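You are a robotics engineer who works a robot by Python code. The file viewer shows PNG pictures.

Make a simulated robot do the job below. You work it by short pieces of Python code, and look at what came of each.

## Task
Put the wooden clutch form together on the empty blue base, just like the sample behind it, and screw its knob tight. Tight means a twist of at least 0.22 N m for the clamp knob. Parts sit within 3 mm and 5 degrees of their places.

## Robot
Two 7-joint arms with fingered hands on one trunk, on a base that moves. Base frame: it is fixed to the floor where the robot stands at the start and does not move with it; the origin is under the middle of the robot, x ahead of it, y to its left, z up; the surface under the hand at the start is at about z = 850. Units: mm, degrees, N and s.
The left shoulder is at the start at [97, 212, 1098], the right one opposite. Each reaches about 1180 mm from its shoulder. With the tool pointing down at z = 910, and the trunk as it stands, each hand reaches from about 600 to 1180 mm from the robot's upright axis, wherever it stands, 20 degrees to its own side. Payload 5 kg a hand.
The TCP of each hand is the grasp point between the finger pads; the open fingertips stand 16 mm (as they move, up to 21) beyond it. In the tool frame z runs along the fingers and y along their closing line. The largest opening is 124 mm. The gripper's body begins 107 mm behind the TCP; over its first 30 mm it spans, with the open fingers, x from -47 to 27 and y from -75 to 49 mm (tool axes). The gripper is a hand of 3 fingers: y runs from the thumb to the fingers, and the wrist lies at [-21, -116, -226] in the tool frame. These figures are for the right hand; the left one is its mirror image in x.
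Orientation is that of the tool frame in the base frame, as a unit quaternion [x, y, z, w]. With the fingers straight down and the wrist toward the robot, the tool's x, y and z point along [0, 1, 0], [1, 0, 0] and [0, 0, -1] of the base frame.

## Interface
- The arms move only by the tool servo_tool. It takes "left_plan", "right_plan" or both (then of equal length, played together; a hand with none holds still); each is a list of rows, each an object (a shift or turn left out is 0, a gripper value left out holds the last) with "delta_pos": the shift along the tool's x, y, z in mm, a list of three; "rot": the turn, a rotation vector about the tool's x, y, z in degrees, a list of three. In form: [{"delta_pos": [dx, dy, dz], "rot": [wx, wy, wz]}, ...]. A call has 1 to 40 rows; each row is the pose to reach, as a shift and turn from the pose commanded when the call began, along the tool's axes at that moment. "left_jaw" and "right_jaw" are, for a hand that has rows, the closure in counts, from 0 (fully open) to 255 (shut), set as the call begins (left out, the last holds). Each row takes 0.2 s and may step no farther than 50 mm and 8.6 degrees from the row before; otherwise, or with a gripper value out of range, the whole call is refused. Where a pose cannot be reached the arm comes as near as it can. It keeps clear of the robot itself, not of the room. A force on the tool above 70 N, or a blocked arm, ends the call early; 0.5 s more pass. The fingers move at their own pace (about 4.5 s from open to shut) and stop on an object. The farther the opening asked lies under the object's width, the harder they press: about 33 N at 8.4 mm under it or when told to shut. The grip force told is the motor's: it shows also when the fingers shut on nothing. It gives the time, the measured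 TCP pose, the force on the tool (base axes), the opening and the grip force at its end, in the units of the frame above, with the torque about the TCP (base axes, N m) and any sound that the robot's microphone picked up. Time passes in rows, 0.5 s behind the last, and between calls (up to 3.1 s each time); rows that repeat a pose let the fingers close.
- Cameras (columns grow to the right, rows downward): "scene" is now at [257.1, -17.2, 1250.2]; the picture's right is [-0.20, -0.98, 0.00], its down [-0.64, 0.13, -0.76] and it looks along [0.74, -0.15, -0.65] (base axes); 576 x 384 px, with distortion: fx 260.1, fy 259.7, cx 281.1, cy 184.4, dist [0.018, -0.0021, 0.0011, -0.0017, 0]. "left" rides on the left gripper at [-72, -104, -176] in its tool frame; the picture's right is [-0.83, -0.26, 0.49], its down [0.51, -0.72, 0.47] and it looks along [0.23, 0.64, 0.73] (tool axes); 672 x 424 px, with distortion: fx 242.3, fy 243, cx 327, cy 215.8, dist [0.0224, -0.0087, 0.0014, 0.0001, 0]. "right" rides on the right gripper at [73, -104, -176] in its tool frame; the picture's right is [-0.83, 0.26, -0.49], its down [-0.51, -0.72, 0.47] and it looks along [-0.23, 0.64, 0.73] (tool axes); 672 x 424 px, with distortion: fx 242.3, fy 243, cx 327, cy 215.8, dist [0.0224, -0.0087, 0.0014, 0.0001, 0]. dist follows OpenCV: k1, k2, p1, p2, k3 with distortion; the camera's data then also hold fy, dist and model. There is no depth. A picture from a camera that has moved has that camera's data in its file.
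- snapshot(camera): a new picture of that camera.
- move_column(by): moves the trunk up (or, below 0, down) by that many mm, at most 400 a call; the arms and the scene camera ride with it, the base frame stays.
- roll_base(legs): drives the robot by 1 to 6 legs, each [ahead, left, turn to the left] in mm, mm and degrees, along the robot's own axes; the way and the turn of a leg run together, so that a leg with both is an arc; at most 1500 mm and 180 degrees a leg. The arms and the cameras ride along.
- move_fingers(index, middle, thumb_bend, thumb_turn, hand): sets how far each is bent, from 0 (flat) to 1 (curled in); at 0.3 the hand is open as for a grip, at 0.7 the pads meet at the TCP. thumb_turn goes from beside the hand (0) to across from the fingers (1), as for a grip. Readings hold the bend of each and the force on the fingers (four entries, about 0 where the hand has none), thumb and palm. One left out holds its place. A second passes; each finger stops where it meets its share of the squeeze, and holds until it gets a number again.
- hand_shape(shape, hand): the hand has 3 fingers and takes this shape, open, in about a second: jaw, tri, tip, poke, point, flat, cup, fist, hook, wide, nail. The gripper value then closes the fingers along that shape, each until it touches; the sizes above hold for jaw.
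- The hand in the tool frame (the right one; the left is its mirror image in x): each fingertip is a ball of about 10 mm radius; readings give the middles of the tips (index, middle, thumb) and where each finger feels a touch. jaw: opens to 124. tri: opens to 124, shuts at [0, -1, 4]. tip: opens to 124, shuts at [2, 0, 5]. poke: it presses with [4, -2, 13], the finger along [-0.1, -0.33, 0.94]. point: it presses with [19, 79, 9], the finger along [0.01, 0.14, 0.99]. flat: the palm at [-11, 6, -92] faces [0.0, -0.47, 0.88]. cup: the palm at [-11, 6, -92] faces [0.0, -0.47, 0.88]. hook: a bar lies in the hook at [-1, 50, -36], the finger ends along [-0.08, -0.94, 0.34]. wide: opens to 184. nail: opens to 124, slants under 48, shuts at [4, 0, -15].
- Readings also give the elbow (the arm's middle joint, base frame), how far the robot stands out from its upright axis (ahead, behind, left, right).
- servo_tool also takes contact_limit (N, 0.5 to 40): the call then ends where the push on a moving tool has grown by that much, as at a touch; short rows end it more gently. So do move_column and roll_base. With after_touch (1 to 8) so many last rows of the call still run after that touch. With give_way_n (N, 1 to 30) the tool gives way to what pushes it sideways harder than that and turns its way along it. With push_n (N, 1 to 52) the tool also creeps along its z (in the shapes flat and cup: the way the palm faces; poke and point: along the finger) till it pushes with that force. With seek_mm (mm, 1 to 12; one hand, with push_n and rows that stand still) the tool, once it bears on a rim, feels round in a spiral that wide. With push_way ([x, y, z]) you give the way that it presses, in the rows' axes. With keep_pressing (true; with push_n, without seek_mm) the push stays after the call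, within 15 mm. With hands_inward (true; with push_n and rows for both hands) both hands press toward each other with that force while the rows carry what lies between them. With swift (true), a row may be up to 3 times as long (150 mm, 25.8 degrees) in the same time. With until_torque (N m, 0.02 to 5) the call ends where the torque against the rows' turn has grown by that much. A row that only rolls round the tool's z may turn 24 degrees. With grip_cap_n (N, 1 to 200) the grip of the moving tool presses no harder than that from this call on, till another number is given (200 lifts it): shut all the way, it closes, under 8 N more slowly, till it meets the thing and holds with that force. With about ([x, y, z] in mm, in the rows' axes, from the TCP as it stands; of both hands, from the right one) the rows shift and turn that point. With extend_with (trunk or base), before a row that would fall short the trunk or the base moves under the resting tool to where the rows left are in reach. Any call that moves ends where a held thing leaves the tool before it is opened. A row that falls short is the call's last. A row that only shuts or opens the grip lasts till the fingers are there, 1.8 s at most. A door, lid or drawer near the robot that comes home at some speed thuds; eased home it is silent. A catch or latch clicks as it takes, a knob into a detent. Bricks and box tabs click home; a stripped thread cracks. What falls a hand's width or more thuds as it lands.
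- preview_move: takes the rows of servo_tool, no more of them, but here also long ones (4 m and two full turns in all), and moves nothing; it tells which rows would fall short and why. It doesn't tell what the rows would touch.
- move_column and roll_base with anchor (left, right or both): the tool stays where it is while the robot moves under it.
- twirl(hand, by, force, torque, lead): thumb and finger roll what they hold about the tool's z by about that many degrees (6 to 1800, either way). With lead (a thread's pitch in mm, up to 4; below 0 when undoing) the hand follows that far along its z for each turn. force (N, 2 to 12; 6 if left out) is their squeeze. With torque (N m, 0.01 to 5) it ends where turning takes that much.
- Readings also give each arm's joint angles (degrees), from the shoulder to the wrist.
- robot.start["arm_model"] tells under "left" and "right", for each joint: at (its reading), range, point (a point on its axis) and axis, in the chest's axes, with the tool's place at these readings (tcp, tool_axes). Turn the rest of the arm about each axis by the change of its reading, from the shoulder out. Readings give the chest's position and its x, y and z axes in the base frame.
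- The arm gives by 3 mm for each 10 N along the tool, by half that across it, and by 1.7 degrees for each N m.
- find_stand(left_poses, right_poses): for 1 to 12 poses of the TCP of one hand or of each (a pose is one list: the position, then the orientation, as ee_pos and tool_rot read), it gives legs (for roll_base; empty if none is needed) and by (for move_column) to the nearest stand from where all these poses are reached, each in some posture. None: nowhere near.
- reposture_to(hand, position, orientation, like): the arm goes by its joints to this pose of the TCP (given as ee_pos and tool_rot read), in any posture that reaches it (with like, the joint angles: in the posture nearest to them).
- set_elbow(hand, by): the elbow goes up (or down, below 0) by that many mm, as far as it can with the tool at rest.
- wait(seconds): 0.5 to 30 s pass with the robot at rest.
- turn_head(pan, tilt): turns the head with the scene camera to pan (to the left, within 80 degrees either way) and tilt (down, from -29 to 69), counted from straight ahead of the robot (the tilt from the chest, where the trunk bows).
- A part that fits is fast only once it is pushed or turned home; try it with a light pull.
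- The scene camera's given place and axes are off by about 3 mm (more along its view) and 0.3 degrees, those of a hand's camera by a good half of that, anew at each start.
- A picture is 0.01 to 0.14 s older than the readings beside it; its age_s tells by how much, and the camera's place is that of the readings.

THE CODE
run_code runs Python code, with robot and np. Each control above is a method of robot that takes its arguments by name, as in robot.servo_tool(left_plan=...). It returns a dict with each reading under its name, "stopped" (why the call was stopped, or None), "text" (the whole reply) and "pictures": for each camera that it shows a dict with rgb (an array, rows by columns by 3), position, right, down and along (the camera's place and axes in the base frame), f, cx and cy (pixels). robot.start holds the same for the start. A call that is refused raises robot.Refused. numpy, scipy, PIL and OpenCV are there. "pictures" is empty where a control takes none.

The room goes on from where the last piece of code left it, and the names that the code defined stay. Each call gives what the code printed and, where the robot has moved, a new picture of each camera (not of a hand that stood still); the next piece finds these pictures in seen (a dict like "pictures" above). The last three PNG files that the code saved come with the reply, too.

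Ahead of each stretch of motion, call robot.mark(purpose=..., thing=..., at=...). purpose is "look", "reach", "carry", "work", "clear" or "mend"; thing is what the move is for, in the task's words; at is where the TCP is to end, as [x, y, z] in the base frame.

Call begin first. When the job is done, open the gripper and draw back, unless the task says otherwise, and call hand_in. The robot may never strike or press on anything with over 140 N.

Request:
begin()

```text
The code runs in /workdir/runs/start0.
time: 0.0
left_ee_pos: [658.6, 91.0, 1123.1]
left_tool_rot: [0.707, 0.707, 0.0, 0.0]
left_wrist_force: [0.1, 0.7, 0.4]
left_wrist_torque: [-0.03, -0.01, 0.01]
left_grip_width: 123.6
left_gripper_force: 0.1
left_shape: jaw
left_bend: [0.3, 0.3, 0.3, 0.97]
left_finger forces: [0.0, 0.0, 0.0, 0.1, 0.0, 0.1]
left_fingertips: [[-9.2, 71.0, 4.0], [15.8, 71.1, 4.3], [0.5, -70.9, 1.9]]
left_joint angles: [122.0, 36.5, -50.4, 120.3, 66.8, -115.2, 67.3]
left_elbow: [500.0, 476.5, 1097.1]
right_ee_pos: [617.8, -569.7, 1111.0]
right_tool_rot: [0.707, 0.707, 0.001, 0.0]
right_wrist_force: [0.4, 0.0, 0.7]
right_wrist_torque: [0.02, -0.02, -0.01]
right_grip_width: 123.7
right_gripper_force: 0.1
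right_shape: jaw
right_bend: [0.3, 0.3, 0.3, 0.97]
right_finger forces: [0.0, 0.1, 0.0, 0.0, 0.1, 0.1]
right_fingertips: [[8.2, 70.7, 3.7], [-15.6, 71.8, 4.6], [0.5, -71.5, 2.6]]
right_joint angles: [37.4, 90.6, 28.1, 107.3, 88.3, -83.1, 17.7]
right_elbow: [125.8, -691.3, 1121.8]
trunk travel left (down, up): [-287.0, 276.0]
robot x, y, heading: [-1.3, -0.5, 0.2]
stands out: [754.0, 296.0, 566.0, 763.0]
chest position: [80.0, 0.8, 1110.6]
chest axes: [[0.8135, 0.0, -0.5816], [0.0, 1.0, 0.0], [0.5816, 0.0, 0.8135]]
head pan, tilt: [-11.8, 40.9]
at 0 s; pictures: scene, right, left
```

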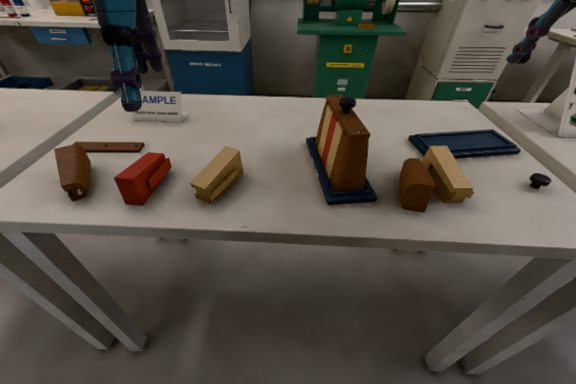

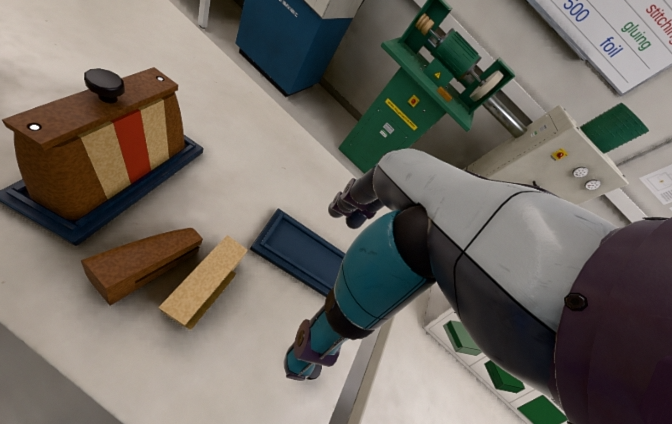

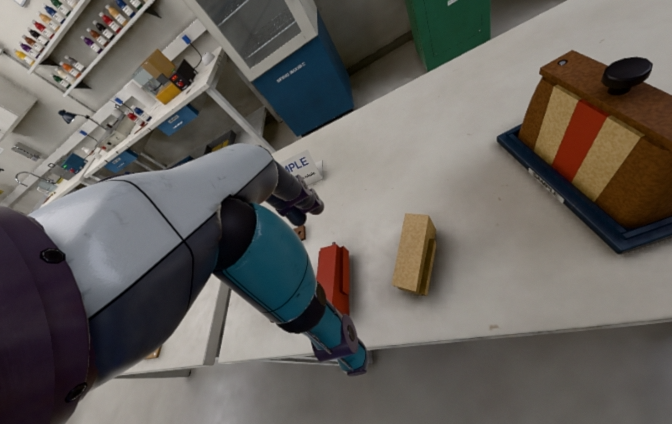

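```python
import numpy as np, cv2, os, pickle
from PIL import Image
print(robot.start.keys())
P=robot.start['pictures']
for k,v in P.items():
    print(k,{a:(b if a!='rgb' else b.shape) for a,b in v.items()})
print(robot.start['arm_model'])
def crop(p,box,s,name):
    im=Image.fromarray(p['rgb'] if isinstance(p,dict) else p).crop(box)
    im=im.resize((int(im.width*s),int(im.height*s)),Image.BICUBIC); im.save(name); return name
crop(P['scene'],(30,80,290,230),5,'a.png')
crop(P['scene'],(290,80,576,230),5,'b.png')
crop(P['right'],(0,40,360,340),4,'c.png')
print(os.getcwd(), os.listdir('.'))
```

```text
dict_keys(['stopped', 'text', 'time', 'left_ee_pos', 'left_tool_rot', 'left_wrist_force', 'left_wrist_torque', 'left_grip_width', 'left_gripper_force', 'left_shape', 'left_bend', 'left_finger forces', 'left_fingertips', 'left_joint angles', 'left_elbow', 'right_ee_pos', 'right_tool_rot', 'right_wrist_force', 'right_wrist_torque', 'right_grip_width', 'right_gripper_force', 'right_shape', 'right_bend', 'right_finger forces', 'right_fingertips', 'right_joint angles', 'right_elbow', 'trunk travel left (down, up)', 'robot x, y, heading', 'stands out', 'chest position', 'chest axes', 'head pan, tilt', 'pictures', 'arm_model'])
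scene {'position': array([ 257.1,  -17.2, 1250.2]), 'right': array([-0.2047, -0.9788,  0.    ]), 'down': array([-0.6403,  0.1339, -0.7564]), 'along': array([ 0.7403, -0.1548, -0.6542]), 'f': 260.1, 'cx': 281.1, 'cy': 184.4, 'fy': 259.7, 'dist': array([ 0.018 , -0.0021,  0.0011, -0.0017,  0.    ]), 'model': 'radial', 'age_s': 0.073, 'rgb': (384, 576, 3)}
right {'position': array([ 514.3, -497. , 1286.1]), 'right': array([ 0.2606, -0.8296,  0.4938]), 'down': array([-0.7222, -0.507 , -0.4706]), 'along': array([ 0.6407, -0.234 , -0.7313]), 'f': 242.3, 'cx': 327.0, 'cy': 215.8, 'fy': 243.0, 'dist': array([ 0.0224, -0.0087,  0.0014,  0.0001,  0.    ]), 'model': 'radial', 'age_s': 0.097, 'rgb': (424, 672, 3)}
left {'position': array([ 553.5,   19.2, 1300.1]), 'right': array([-0.2617, -0.8299, -0.4927]), 'down': array([-0.7216,  0.5073, -0.471 ]), 'along': array([ 0.6409,  0.2323, -0.7317]), 'f': 242.3, 'cx': 327.0, 'cy': 215.8, 'fy': 243.0, 'dist': array([ 0.0224, -0.0087,  0.0014,  0.0001,  0.    ]), 'model': 'radial', 'age_s': 0.102, 'rgb': (424, 672, 3)}
{'left': {'at': [122.02, 36.47, -50.39, 120.32, 66.78, -115.17, 67.28], 'range': [[-66.0, 170.0], [-23.0, 147.0], [-147.0, 147.0], [2.0, 144.0], [-164.0, 164.0], [-115.0, 115.0], [-172.0, 172.0]], 'point': [[20.0, 127.9, 0.0], [20.0, 211.7, 0.0], [117.8, 297.0, 61.2], [348.0, 473.9, 232.1], [327.5, 363.1, 324.7], [237.2, 112.4, 463.1], [289.7, 112.4, 446.6]], 'axis': [[0.0, -1.0, 0.0], [-0.5302, 0.0, 0.8479], [-0.6818, -0.5944, -0.4263], [0.7298, -0.5127, -0.4522], [0.3008, 0.8348, -0.4611], [-0.2764, -0.3864, -0.8799], [-0.954, -0.0001, 0.2997]], 'slides': [False, False, False, False, False, False, False], 'tcp': [462.5, 91.1, 347.0], 'tool_axes': [[-0.0002, 1.0, -0.0002], [0.8135, 0.0002, 0.5815], [0.5815, 0.0, -0.8135]]},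 'right': {'at': [37.41, 90.61, 28.12, 107.28, 88.35, -83.13, 17.72], 'range': [[-66.0, 170.0], [-23.0, 147.0], [-147.0, 147.0], [2.0, 144.0], [-164.0, 164.0], [-115.0, 115.0], [-172.0, 172.0]], 'point': [[20.0, -128.0, 0.0], [20.0, -211.7, 0.0], [19.1, -355.3, 1.2], [31.8, -689.9, 36.7], [92.2, -681.5, 169.1], [211.5, -590.9, 429.4], [264.0, -590.9, 412.9]], 'axis': [[0.0, -1.0, 0.0], [-0.7944, 0.0, -0.6075], [-0.0064, -0.9999, 0.0084], [-0.9101, 0.0093, 0.4142], [0.3975, 0.3018, 0.8666], [0.0907, -0.9527, 0.2902], [0.9541, -0.0005, -0.2995]], 'slides': [False, False, False, False, False, False, False], 'tcp': [436.9, -569.6, 313.3], 'tool_axes': [[0.0005, 1.0, 0.0001], [0.8134, -0.0005, 0.5817], [0.5817, -0.0002, -0.8134]]}}
/workdir/runs/start0 ['now.json', '.link', '.new', 'a.png', '.mark', 'c.png', '.shown', 'printed.txt', 'pics', 'b.png']
at 0 s; pictures: a.png, b.png, c.png
```

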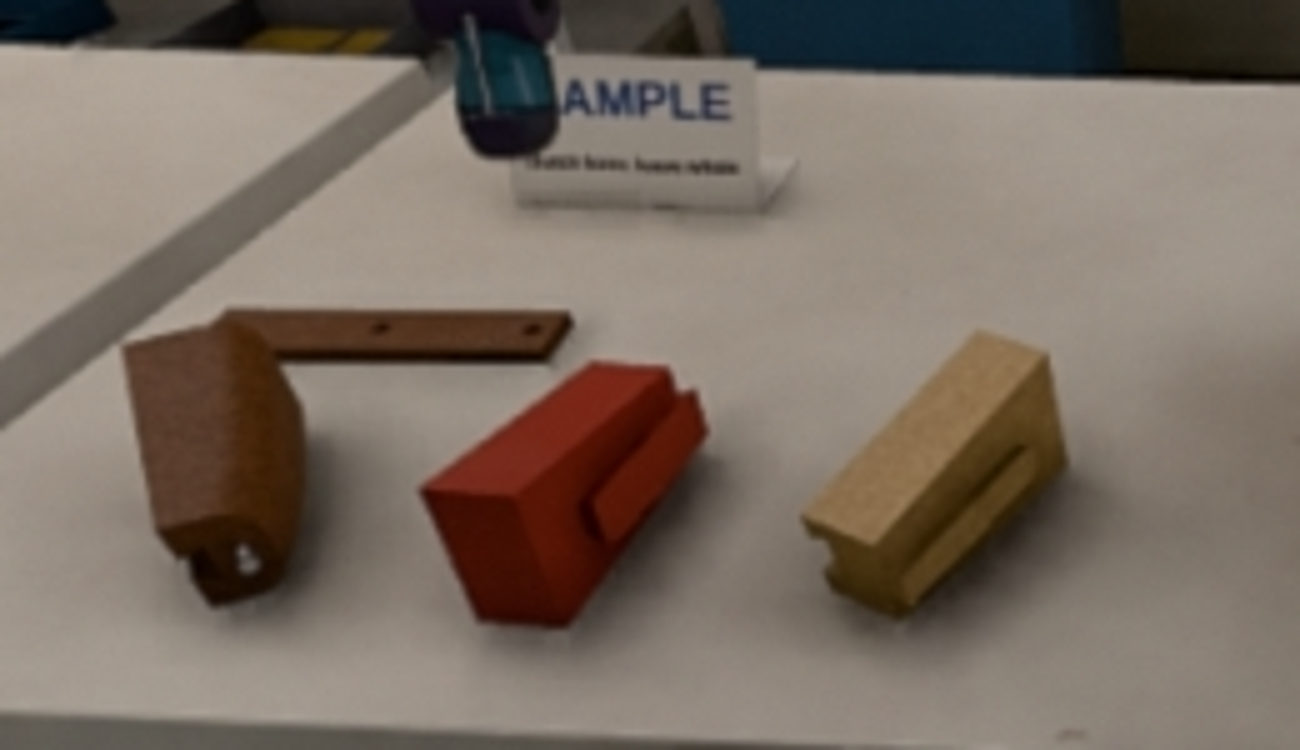

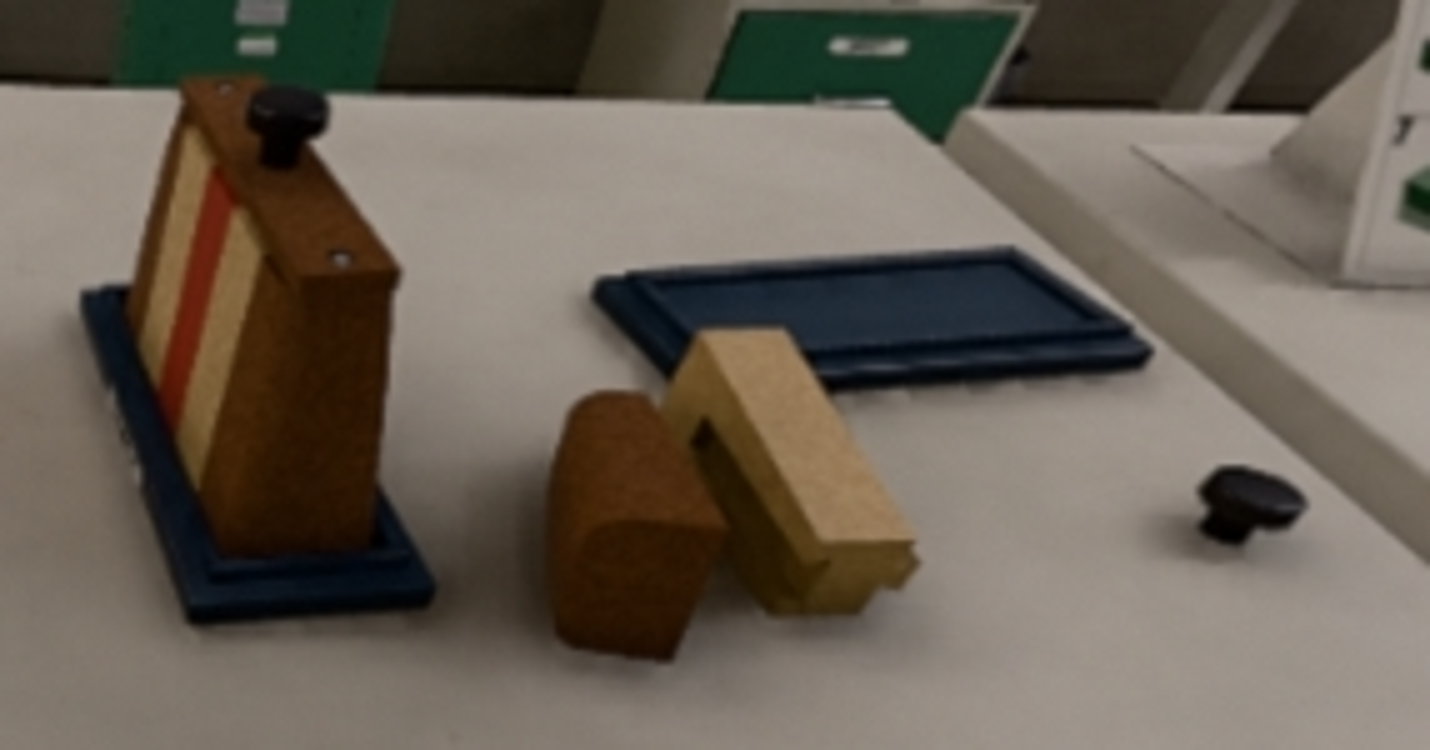

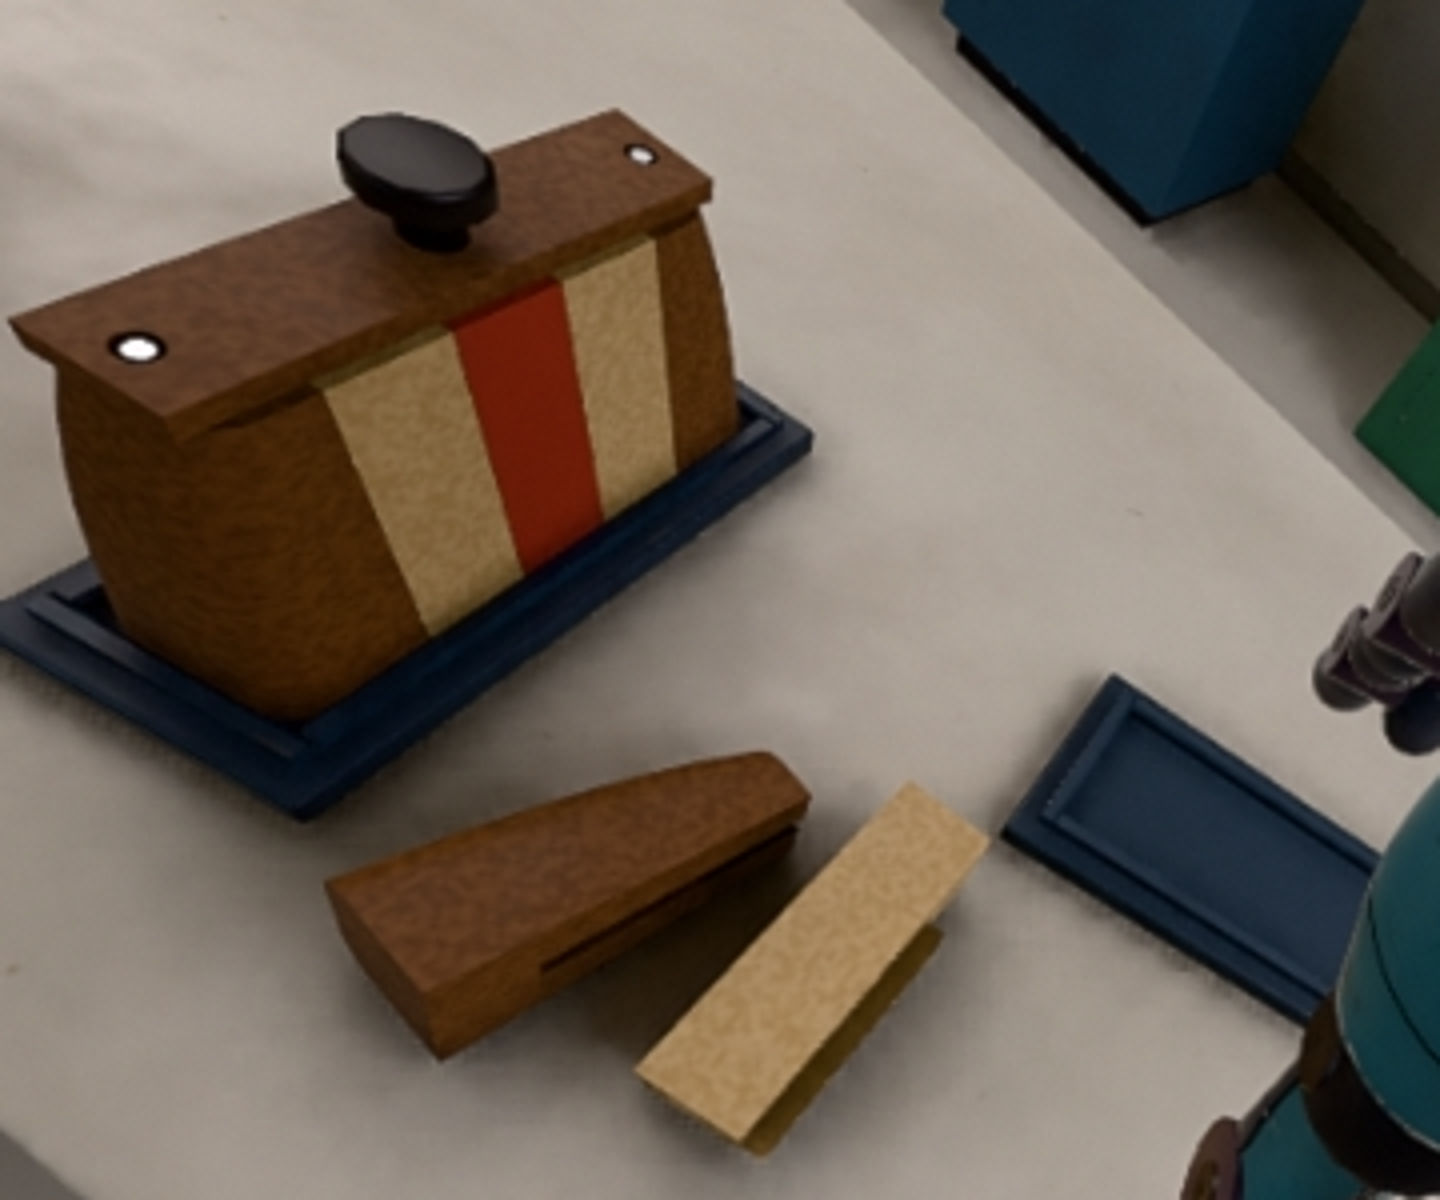

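```python
from scipy.spatial.transform import Rotation as Rot
from scipy.optimize import least_squares
from PIL import ImageDraw
np.set_printoptions(precision=2,suppress=True,linewidth=150)
def Kof(p): return np.array([[p['f'],0,p['cx']],[0,p['fy'],p['cy']],[0,0,1.]])
def Rof(p): return np.array([p['right'],p['down'],p['along']],float).T
def ray(p,uv):
    n=cv2.undistortPoints(np.array(uv,float).reshape(-1,1,2),Kof(p),np.array(p['dist'],float)).reshape(-1,2)
    d=np.c_[n,np.ones(len(n))]@Rof(p).T
    d/=np.linalg.norm(d,axis=1)[:,None]
    return d if np.ndim(uv)>1 else d[0]
def onz(p,uv,z):
    d=ray(p,uv); o=np.array(p['position'],float)
    if d.ndim==1: return o+d*(z-o[2])/d[2]
    return o+d*((z-o[2])/d[:,2])[:,None]
def proj(p,X):
    X=np.array(X,float); one=X.ndim==1
    c=(X.reshape(-1,3)-p['position'])@Rof(p)
    x=c[:,0]/c[:,2]; y=c[:,1]/c[:,2]; k1,k2,p1,p2,k3=p['dist']; r=x*x+y*y
    g=1+k1*r+k2*r*r+k3*r**3
    u=x*g+2*p1*x*y+p2*(r+2*x*x); v=y*g+p1*(r+2*y*y)+2*p2*x*y
    o=np.c_[u*p['f']+p['cx'],v*p['fy']+p['cy']]
    return o[0] if one else o
def tri(*obs):
    A=np.zeros((3,3));b=np.zeros(3)
    for p,uv in obs:
        d=ray(p,uv);M=np.eye(3)-np.outer(d,d);A+=M;b+=M@p['position']
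    X=np.linalg.solve(A,b)
    return X,[np.round(proj(p,X)-uv,1).tolist() for p,uv in obs]
def c2p(box,s,xy):
    xy=np.array(xy,float); return (xy+0.5)/s-0.5+np.array(box[:2])
def crop(p,box,s,name,gam=1.0,lines=None,pts=None,grid=False):
    a=p['rgb'] if isinstance(p,dict) else p
    a=(255*(a/255.)**gam).astype(np.uint8)
    im=Image.fromarray(a).crop(box)
    im=im.resize((int(im.width*s),int(im.height*s)),Image.BICUBIC)
    d=ImageDraw.Draw(im)
    f=lambda uv:tuple((np.array(uv)-box[:2]+0.5)*s-0.5)
    if lines:
        for L in lines:
            uv=proj(p,np.array(L)); d.line([f(u) for u in uv],fill=(0,255,0),width=1)
    if pts is not None:
        for X in pts:
            x,y=f(proj(p,X)); d.ellipse([x-3,y-3,x+3,y+3],outline=(0,255,255))
    if grid:
        for u in range((box[0]//10+1)*10,box[2],10):
            x=f((u,0))[0]; d.line([(x,0),(x,8)],fill=(255,255,0)); d.text((x+2,8),str(u),fill=(255,255,0))
        for v in range((box[1]//10+1)*10,box[3],10):
            y=f((0,v))[1]; d.line([(0,y),(8,y)],fill=(255,255,0)); d.text((10,y-4),str(v),fill=(255,255,0))
    im.save(name); return name
S0,R0,L0=P['scene'],P['right'],P['left']
crop(L0,(470,30,672,270),5,'a.png',0.7)
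crop(L0,(270,140,460,330),6,'b.png',0.7)
crop(S0,(40,130,180,215),10,'c.png',0.6)
```

```text
at 0 s; pictures: a.png, b.png, c.png
```

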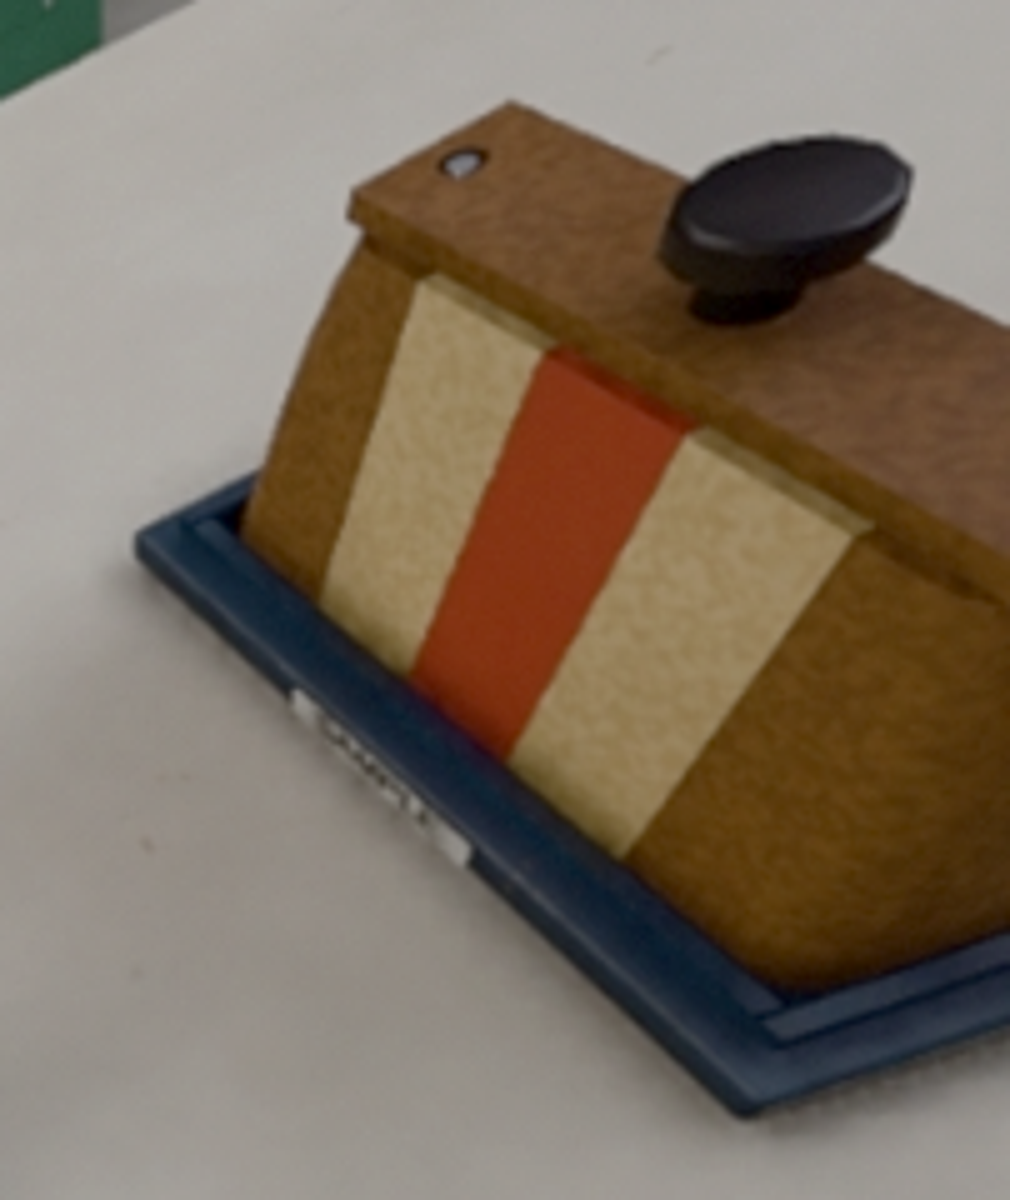

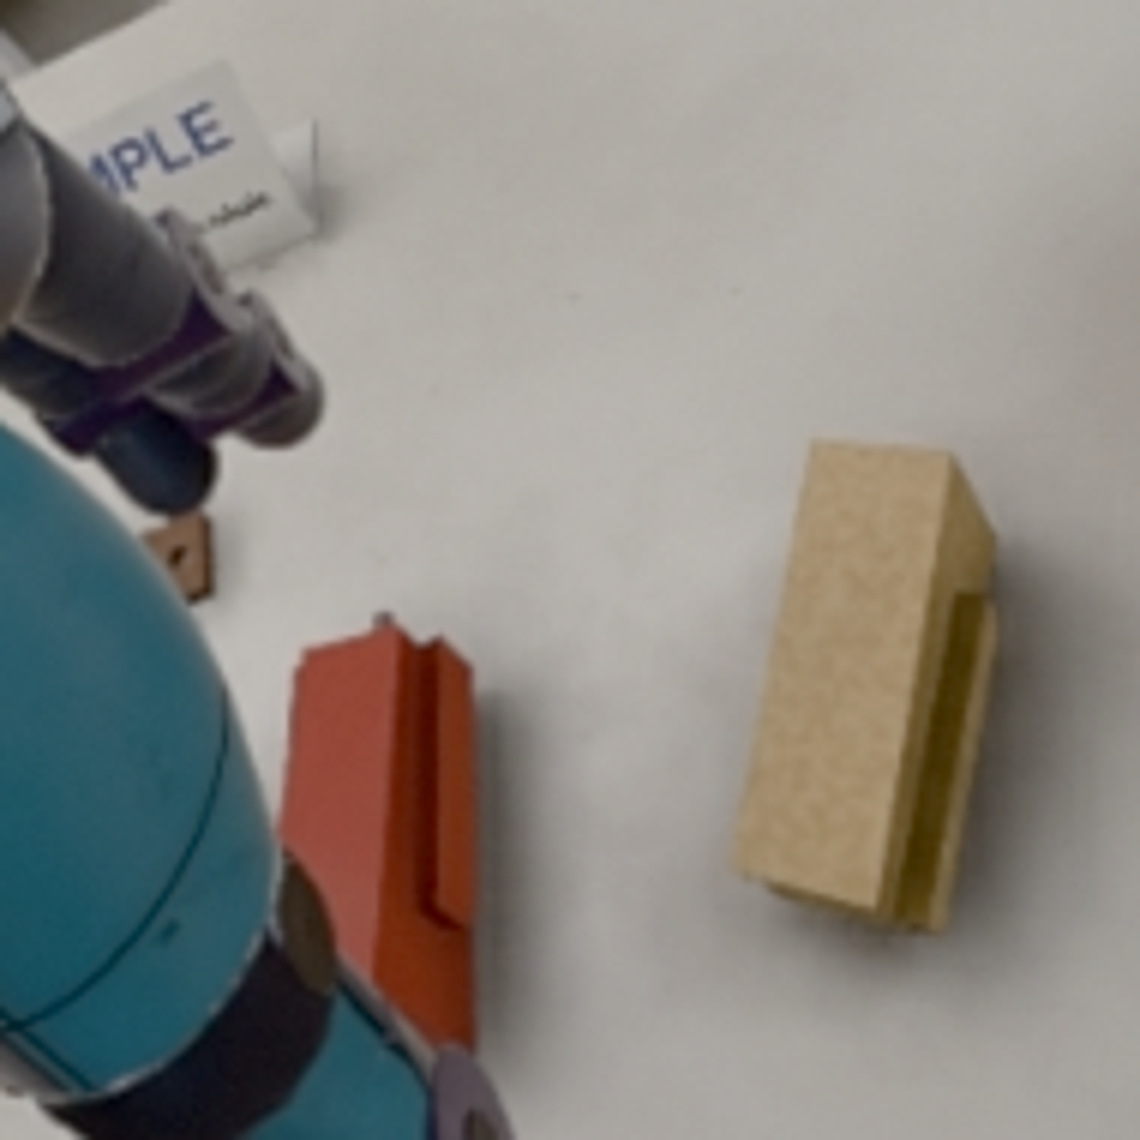

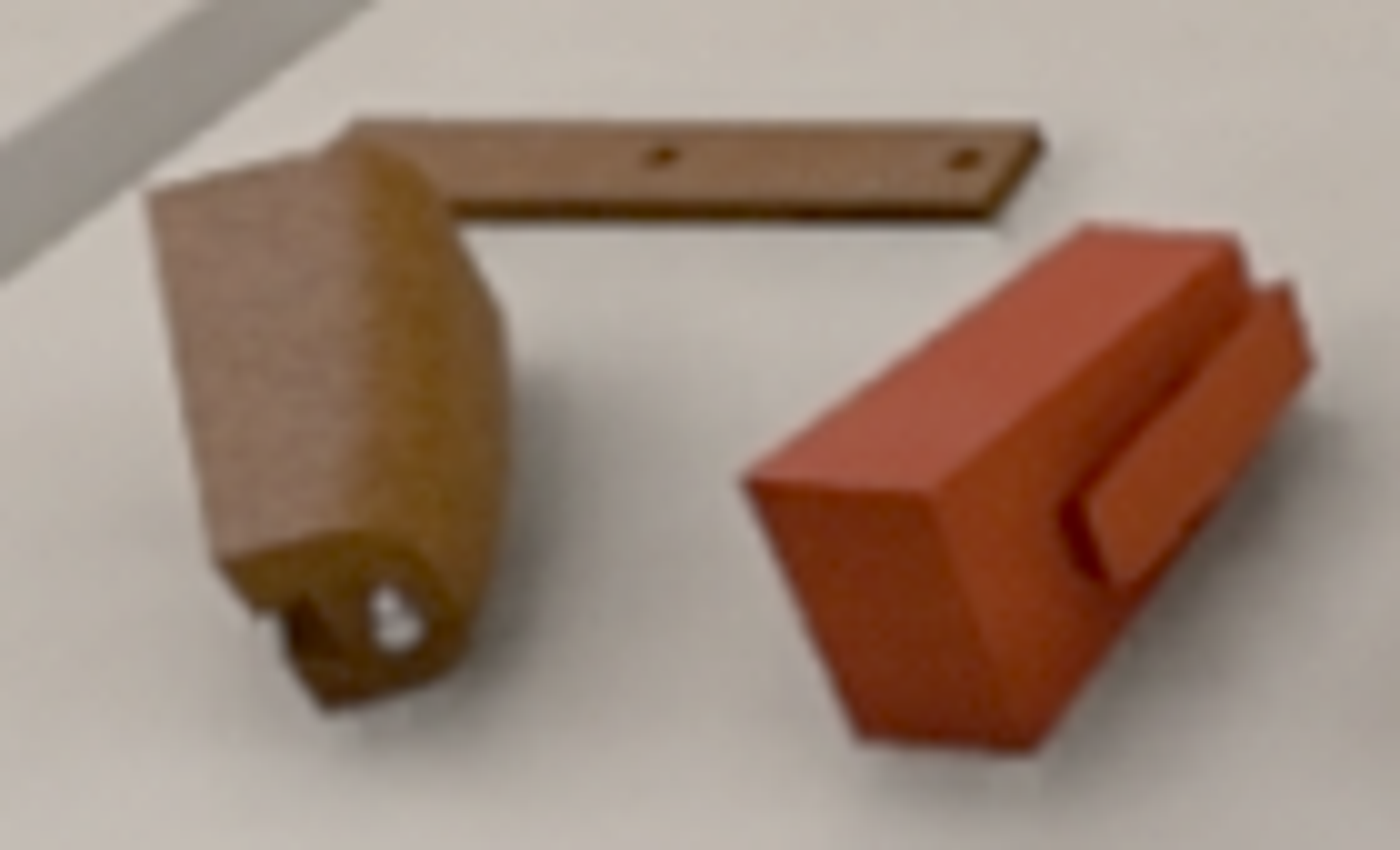

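```python
r=lambda *a:(R0,c2p((0,40),4,a)); l=lambda *a:(L0,c2p((470,30),5,a)); s=lambda *a:(S0,c2p((290,80),5,a))
T={}
T['bar FL']=tri(r(617,110),l(355,190),s(182,80))
T['bar FR']=tri(r(712,180),l(511,100),s(262,77))
T['bar NL']=tri(r(10,320),s(301,275))
T['bar NR']=tri(r(166,415),s(400,270))
T['hole F']=tri(r(640,156),l(462,163),s(226,89))
T['hole N']=tri(r(138,349),s(340,259))
T['knob top']=tri(r(415,153),l(790,190),s(289,100))
T['base NR bot']=tri(r(305,820),s(430,606))
T['base NL bot']=tri(l(745,1118),s(190,622))
T['base FL top']=tri(l(135,535),s(82,293))
T['endR bot corner']=tri(r(427,993),s(727,527))
T['endR bot corner low']=tri(r(442,1060),s(673,660))
T['tanR a']=tri(r(637,1072),s(812,543))
T['tanR b']=tri(r(741,1139),s(912,540))
T['tanR c']=tri(r(989,841),s(785,328))
T['tanR d']=tri(r(910,781),s(699,330))
T['ebase']=tri(r(1115,675),s(598,281))
s2=lambda *a:(S0,c2p((30,80),5,a)); l2=lambda *a:(L0,c2p((270,140),6,a))
T['tanL a']=tri(s2(978,332),l2(812,440))
T['tanL b']=tri(s2(1047,353),l2(951,453))
T['tanL c']=tri(s2(868,545),l2(879,907))
T['tanL d']=tri(s2(803,516),l2(731,871))
T['tanL e low']=tri(s2(1068,464),l2(997,538))
T['red a']=tri(s2(592,362),l2(303,651))
T['red b']=tri(s2(668,367),l2(397,627))
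T['bar hole']=tri(s2(532,329),l2(178,556))
for k,v in T.items(): print(k,v)
```

```text
bar FL (array([ 844.72, -254.11,  996.9 ]), [[0.5, -2.4], [-0.2, 1.7], [0.6, 0.6]])
bar FR (array([ 841.14, -293.29,  997.  ]), [[0.9, -2.2], [0.5, 1.9], [0.3, 0.4]])
bar NL (array([ 656.95, -236.19,  995.71]), [[-0.1, -2.8], [0.7, 1.2]])
bar NR (array([ 653.73, -275.24,  995.49]), [[0.0, -2.3], [0.6, 1.0]])
hole F (array([ 831.8 , -272.12,  996.25]), [[0.7, -2.6], [-0.1, 2.2], [0.7, 0.5]])
hole N (array([ 666.62, -256.52,  995.09]), [[-0.1, -2.5], [0.7, 1.1]])
knob top (array([ 748.97, -264.58, 1025.35]), [[0.8, -3.0], [-0.0, 2.2], [0.7, 0.6]])
base NR bot (array([ 615.17, -306.45,  846.15]), [[0.2, -1.4], [0.6, 0.7]])
base NL bot (array([ 625.42, -198.07,  851.18]), [[-1.2, 0.6], [0.6, -0.3]])
base FL top (array([ 884.45, -222.53,  859.98]), [[-0.3, 0.3], [0.2, -0.1]])
endR bot corner (array([ 571.76, -392.78,  914.13]), [[0.3, -1.9], [0.9, 0.7]])
endR bot corner low (array([ 565.5 , -391.92,  845.56]), [[0.2, -1.2], [0.6, 0.5]])
tanR a (array([ 578.37, -448.87,  889.16]), [[0.3, -2.5], [1.4, 1.0]])
tanR b (array([ 571.23, -488.29,  890.8 ]), [[0.2, -1.8], [1.0, 0.6]])
tanR c (array([ 690.96, -508.12,  916.73]), [[0.1, -1.3], [0.7, 0.6]])
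tanR d (array([ 699.41, -470.06,  914.82]), [[0.1, -1.6], [0.8, 0.8]])
ebase (array([ 837.16, -523.8 ,  856.92]), [[0.1, -0.7], [0.3, 0.4]])
tanL a (array([798.99,   3.19, 915.94]), [[0.6, -0.1], [-0.6, 0.5]])
tanL b (array([772.08, -26.64, 917.37]), [[0.4, -0.1], [-0.5, 0.3]])
tanL c (array([676.87,  54.09, 896.9 ]), [[1.4, -0.2], [-1.5, 0.9]])
tanL d (array([703.15,  83.33, 895.01]), [[0.3, -0.0], [-0.4, 0.2]])
tanL e low (array([777.44, -30.63, 847.59]), [[0.5, -0.2], [-0.6, 0.5]])
red a (array([838.8 , 187.07, 897.34]), [[0.4, 0.0], [-0.4, 0.2]])
red b (array([828.12, 151.34, 896.69]), [[0.5, 0.0], [-0.4, 0.2]])
bar hole (array([940.49, 245.52, 860.32]), [[0.6, 0.1], [-0.5, 0.2]])
at 0 s; pictures: none, as the robot has not moved
```

```python
crop(S0,(395,115,565,220),8,'a.png',0.5,grid=True)
crop(R0,(70,195,350,340),5,'b.png',0.55,grid=True)
crop(R0,(0,55,215,255),6,'c.png',0.5,grid=True)
print(onz(S0,[[0,220],[288,233],[576,248],[110,92],[468,101],[576,193]],850))
print(onz(S0,c2p((290,80),5,[[598,281],[1015,248],[1153,348],[1222,535]]),857))
```

```text
[[ 719.1   458.22  850.  ]
 [ 566.55  -95.56  850.  ]
 [ 428.72 -599.99  850.  ]
 [1392.38  431.25  850.  ]
 [1031.93 -887.43  850.  ]
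 [ 547.18 -752.53  850.  ]]
[[ 839.35 -524.06  857.  ]
 [ 822.38 -791.88  857.  ]
 [ 713.14 -775.65  857.  ]
 [ 578.04 -670.44  857.  ]]
at 0 s; pictures: a.png, b.png, c.png
```

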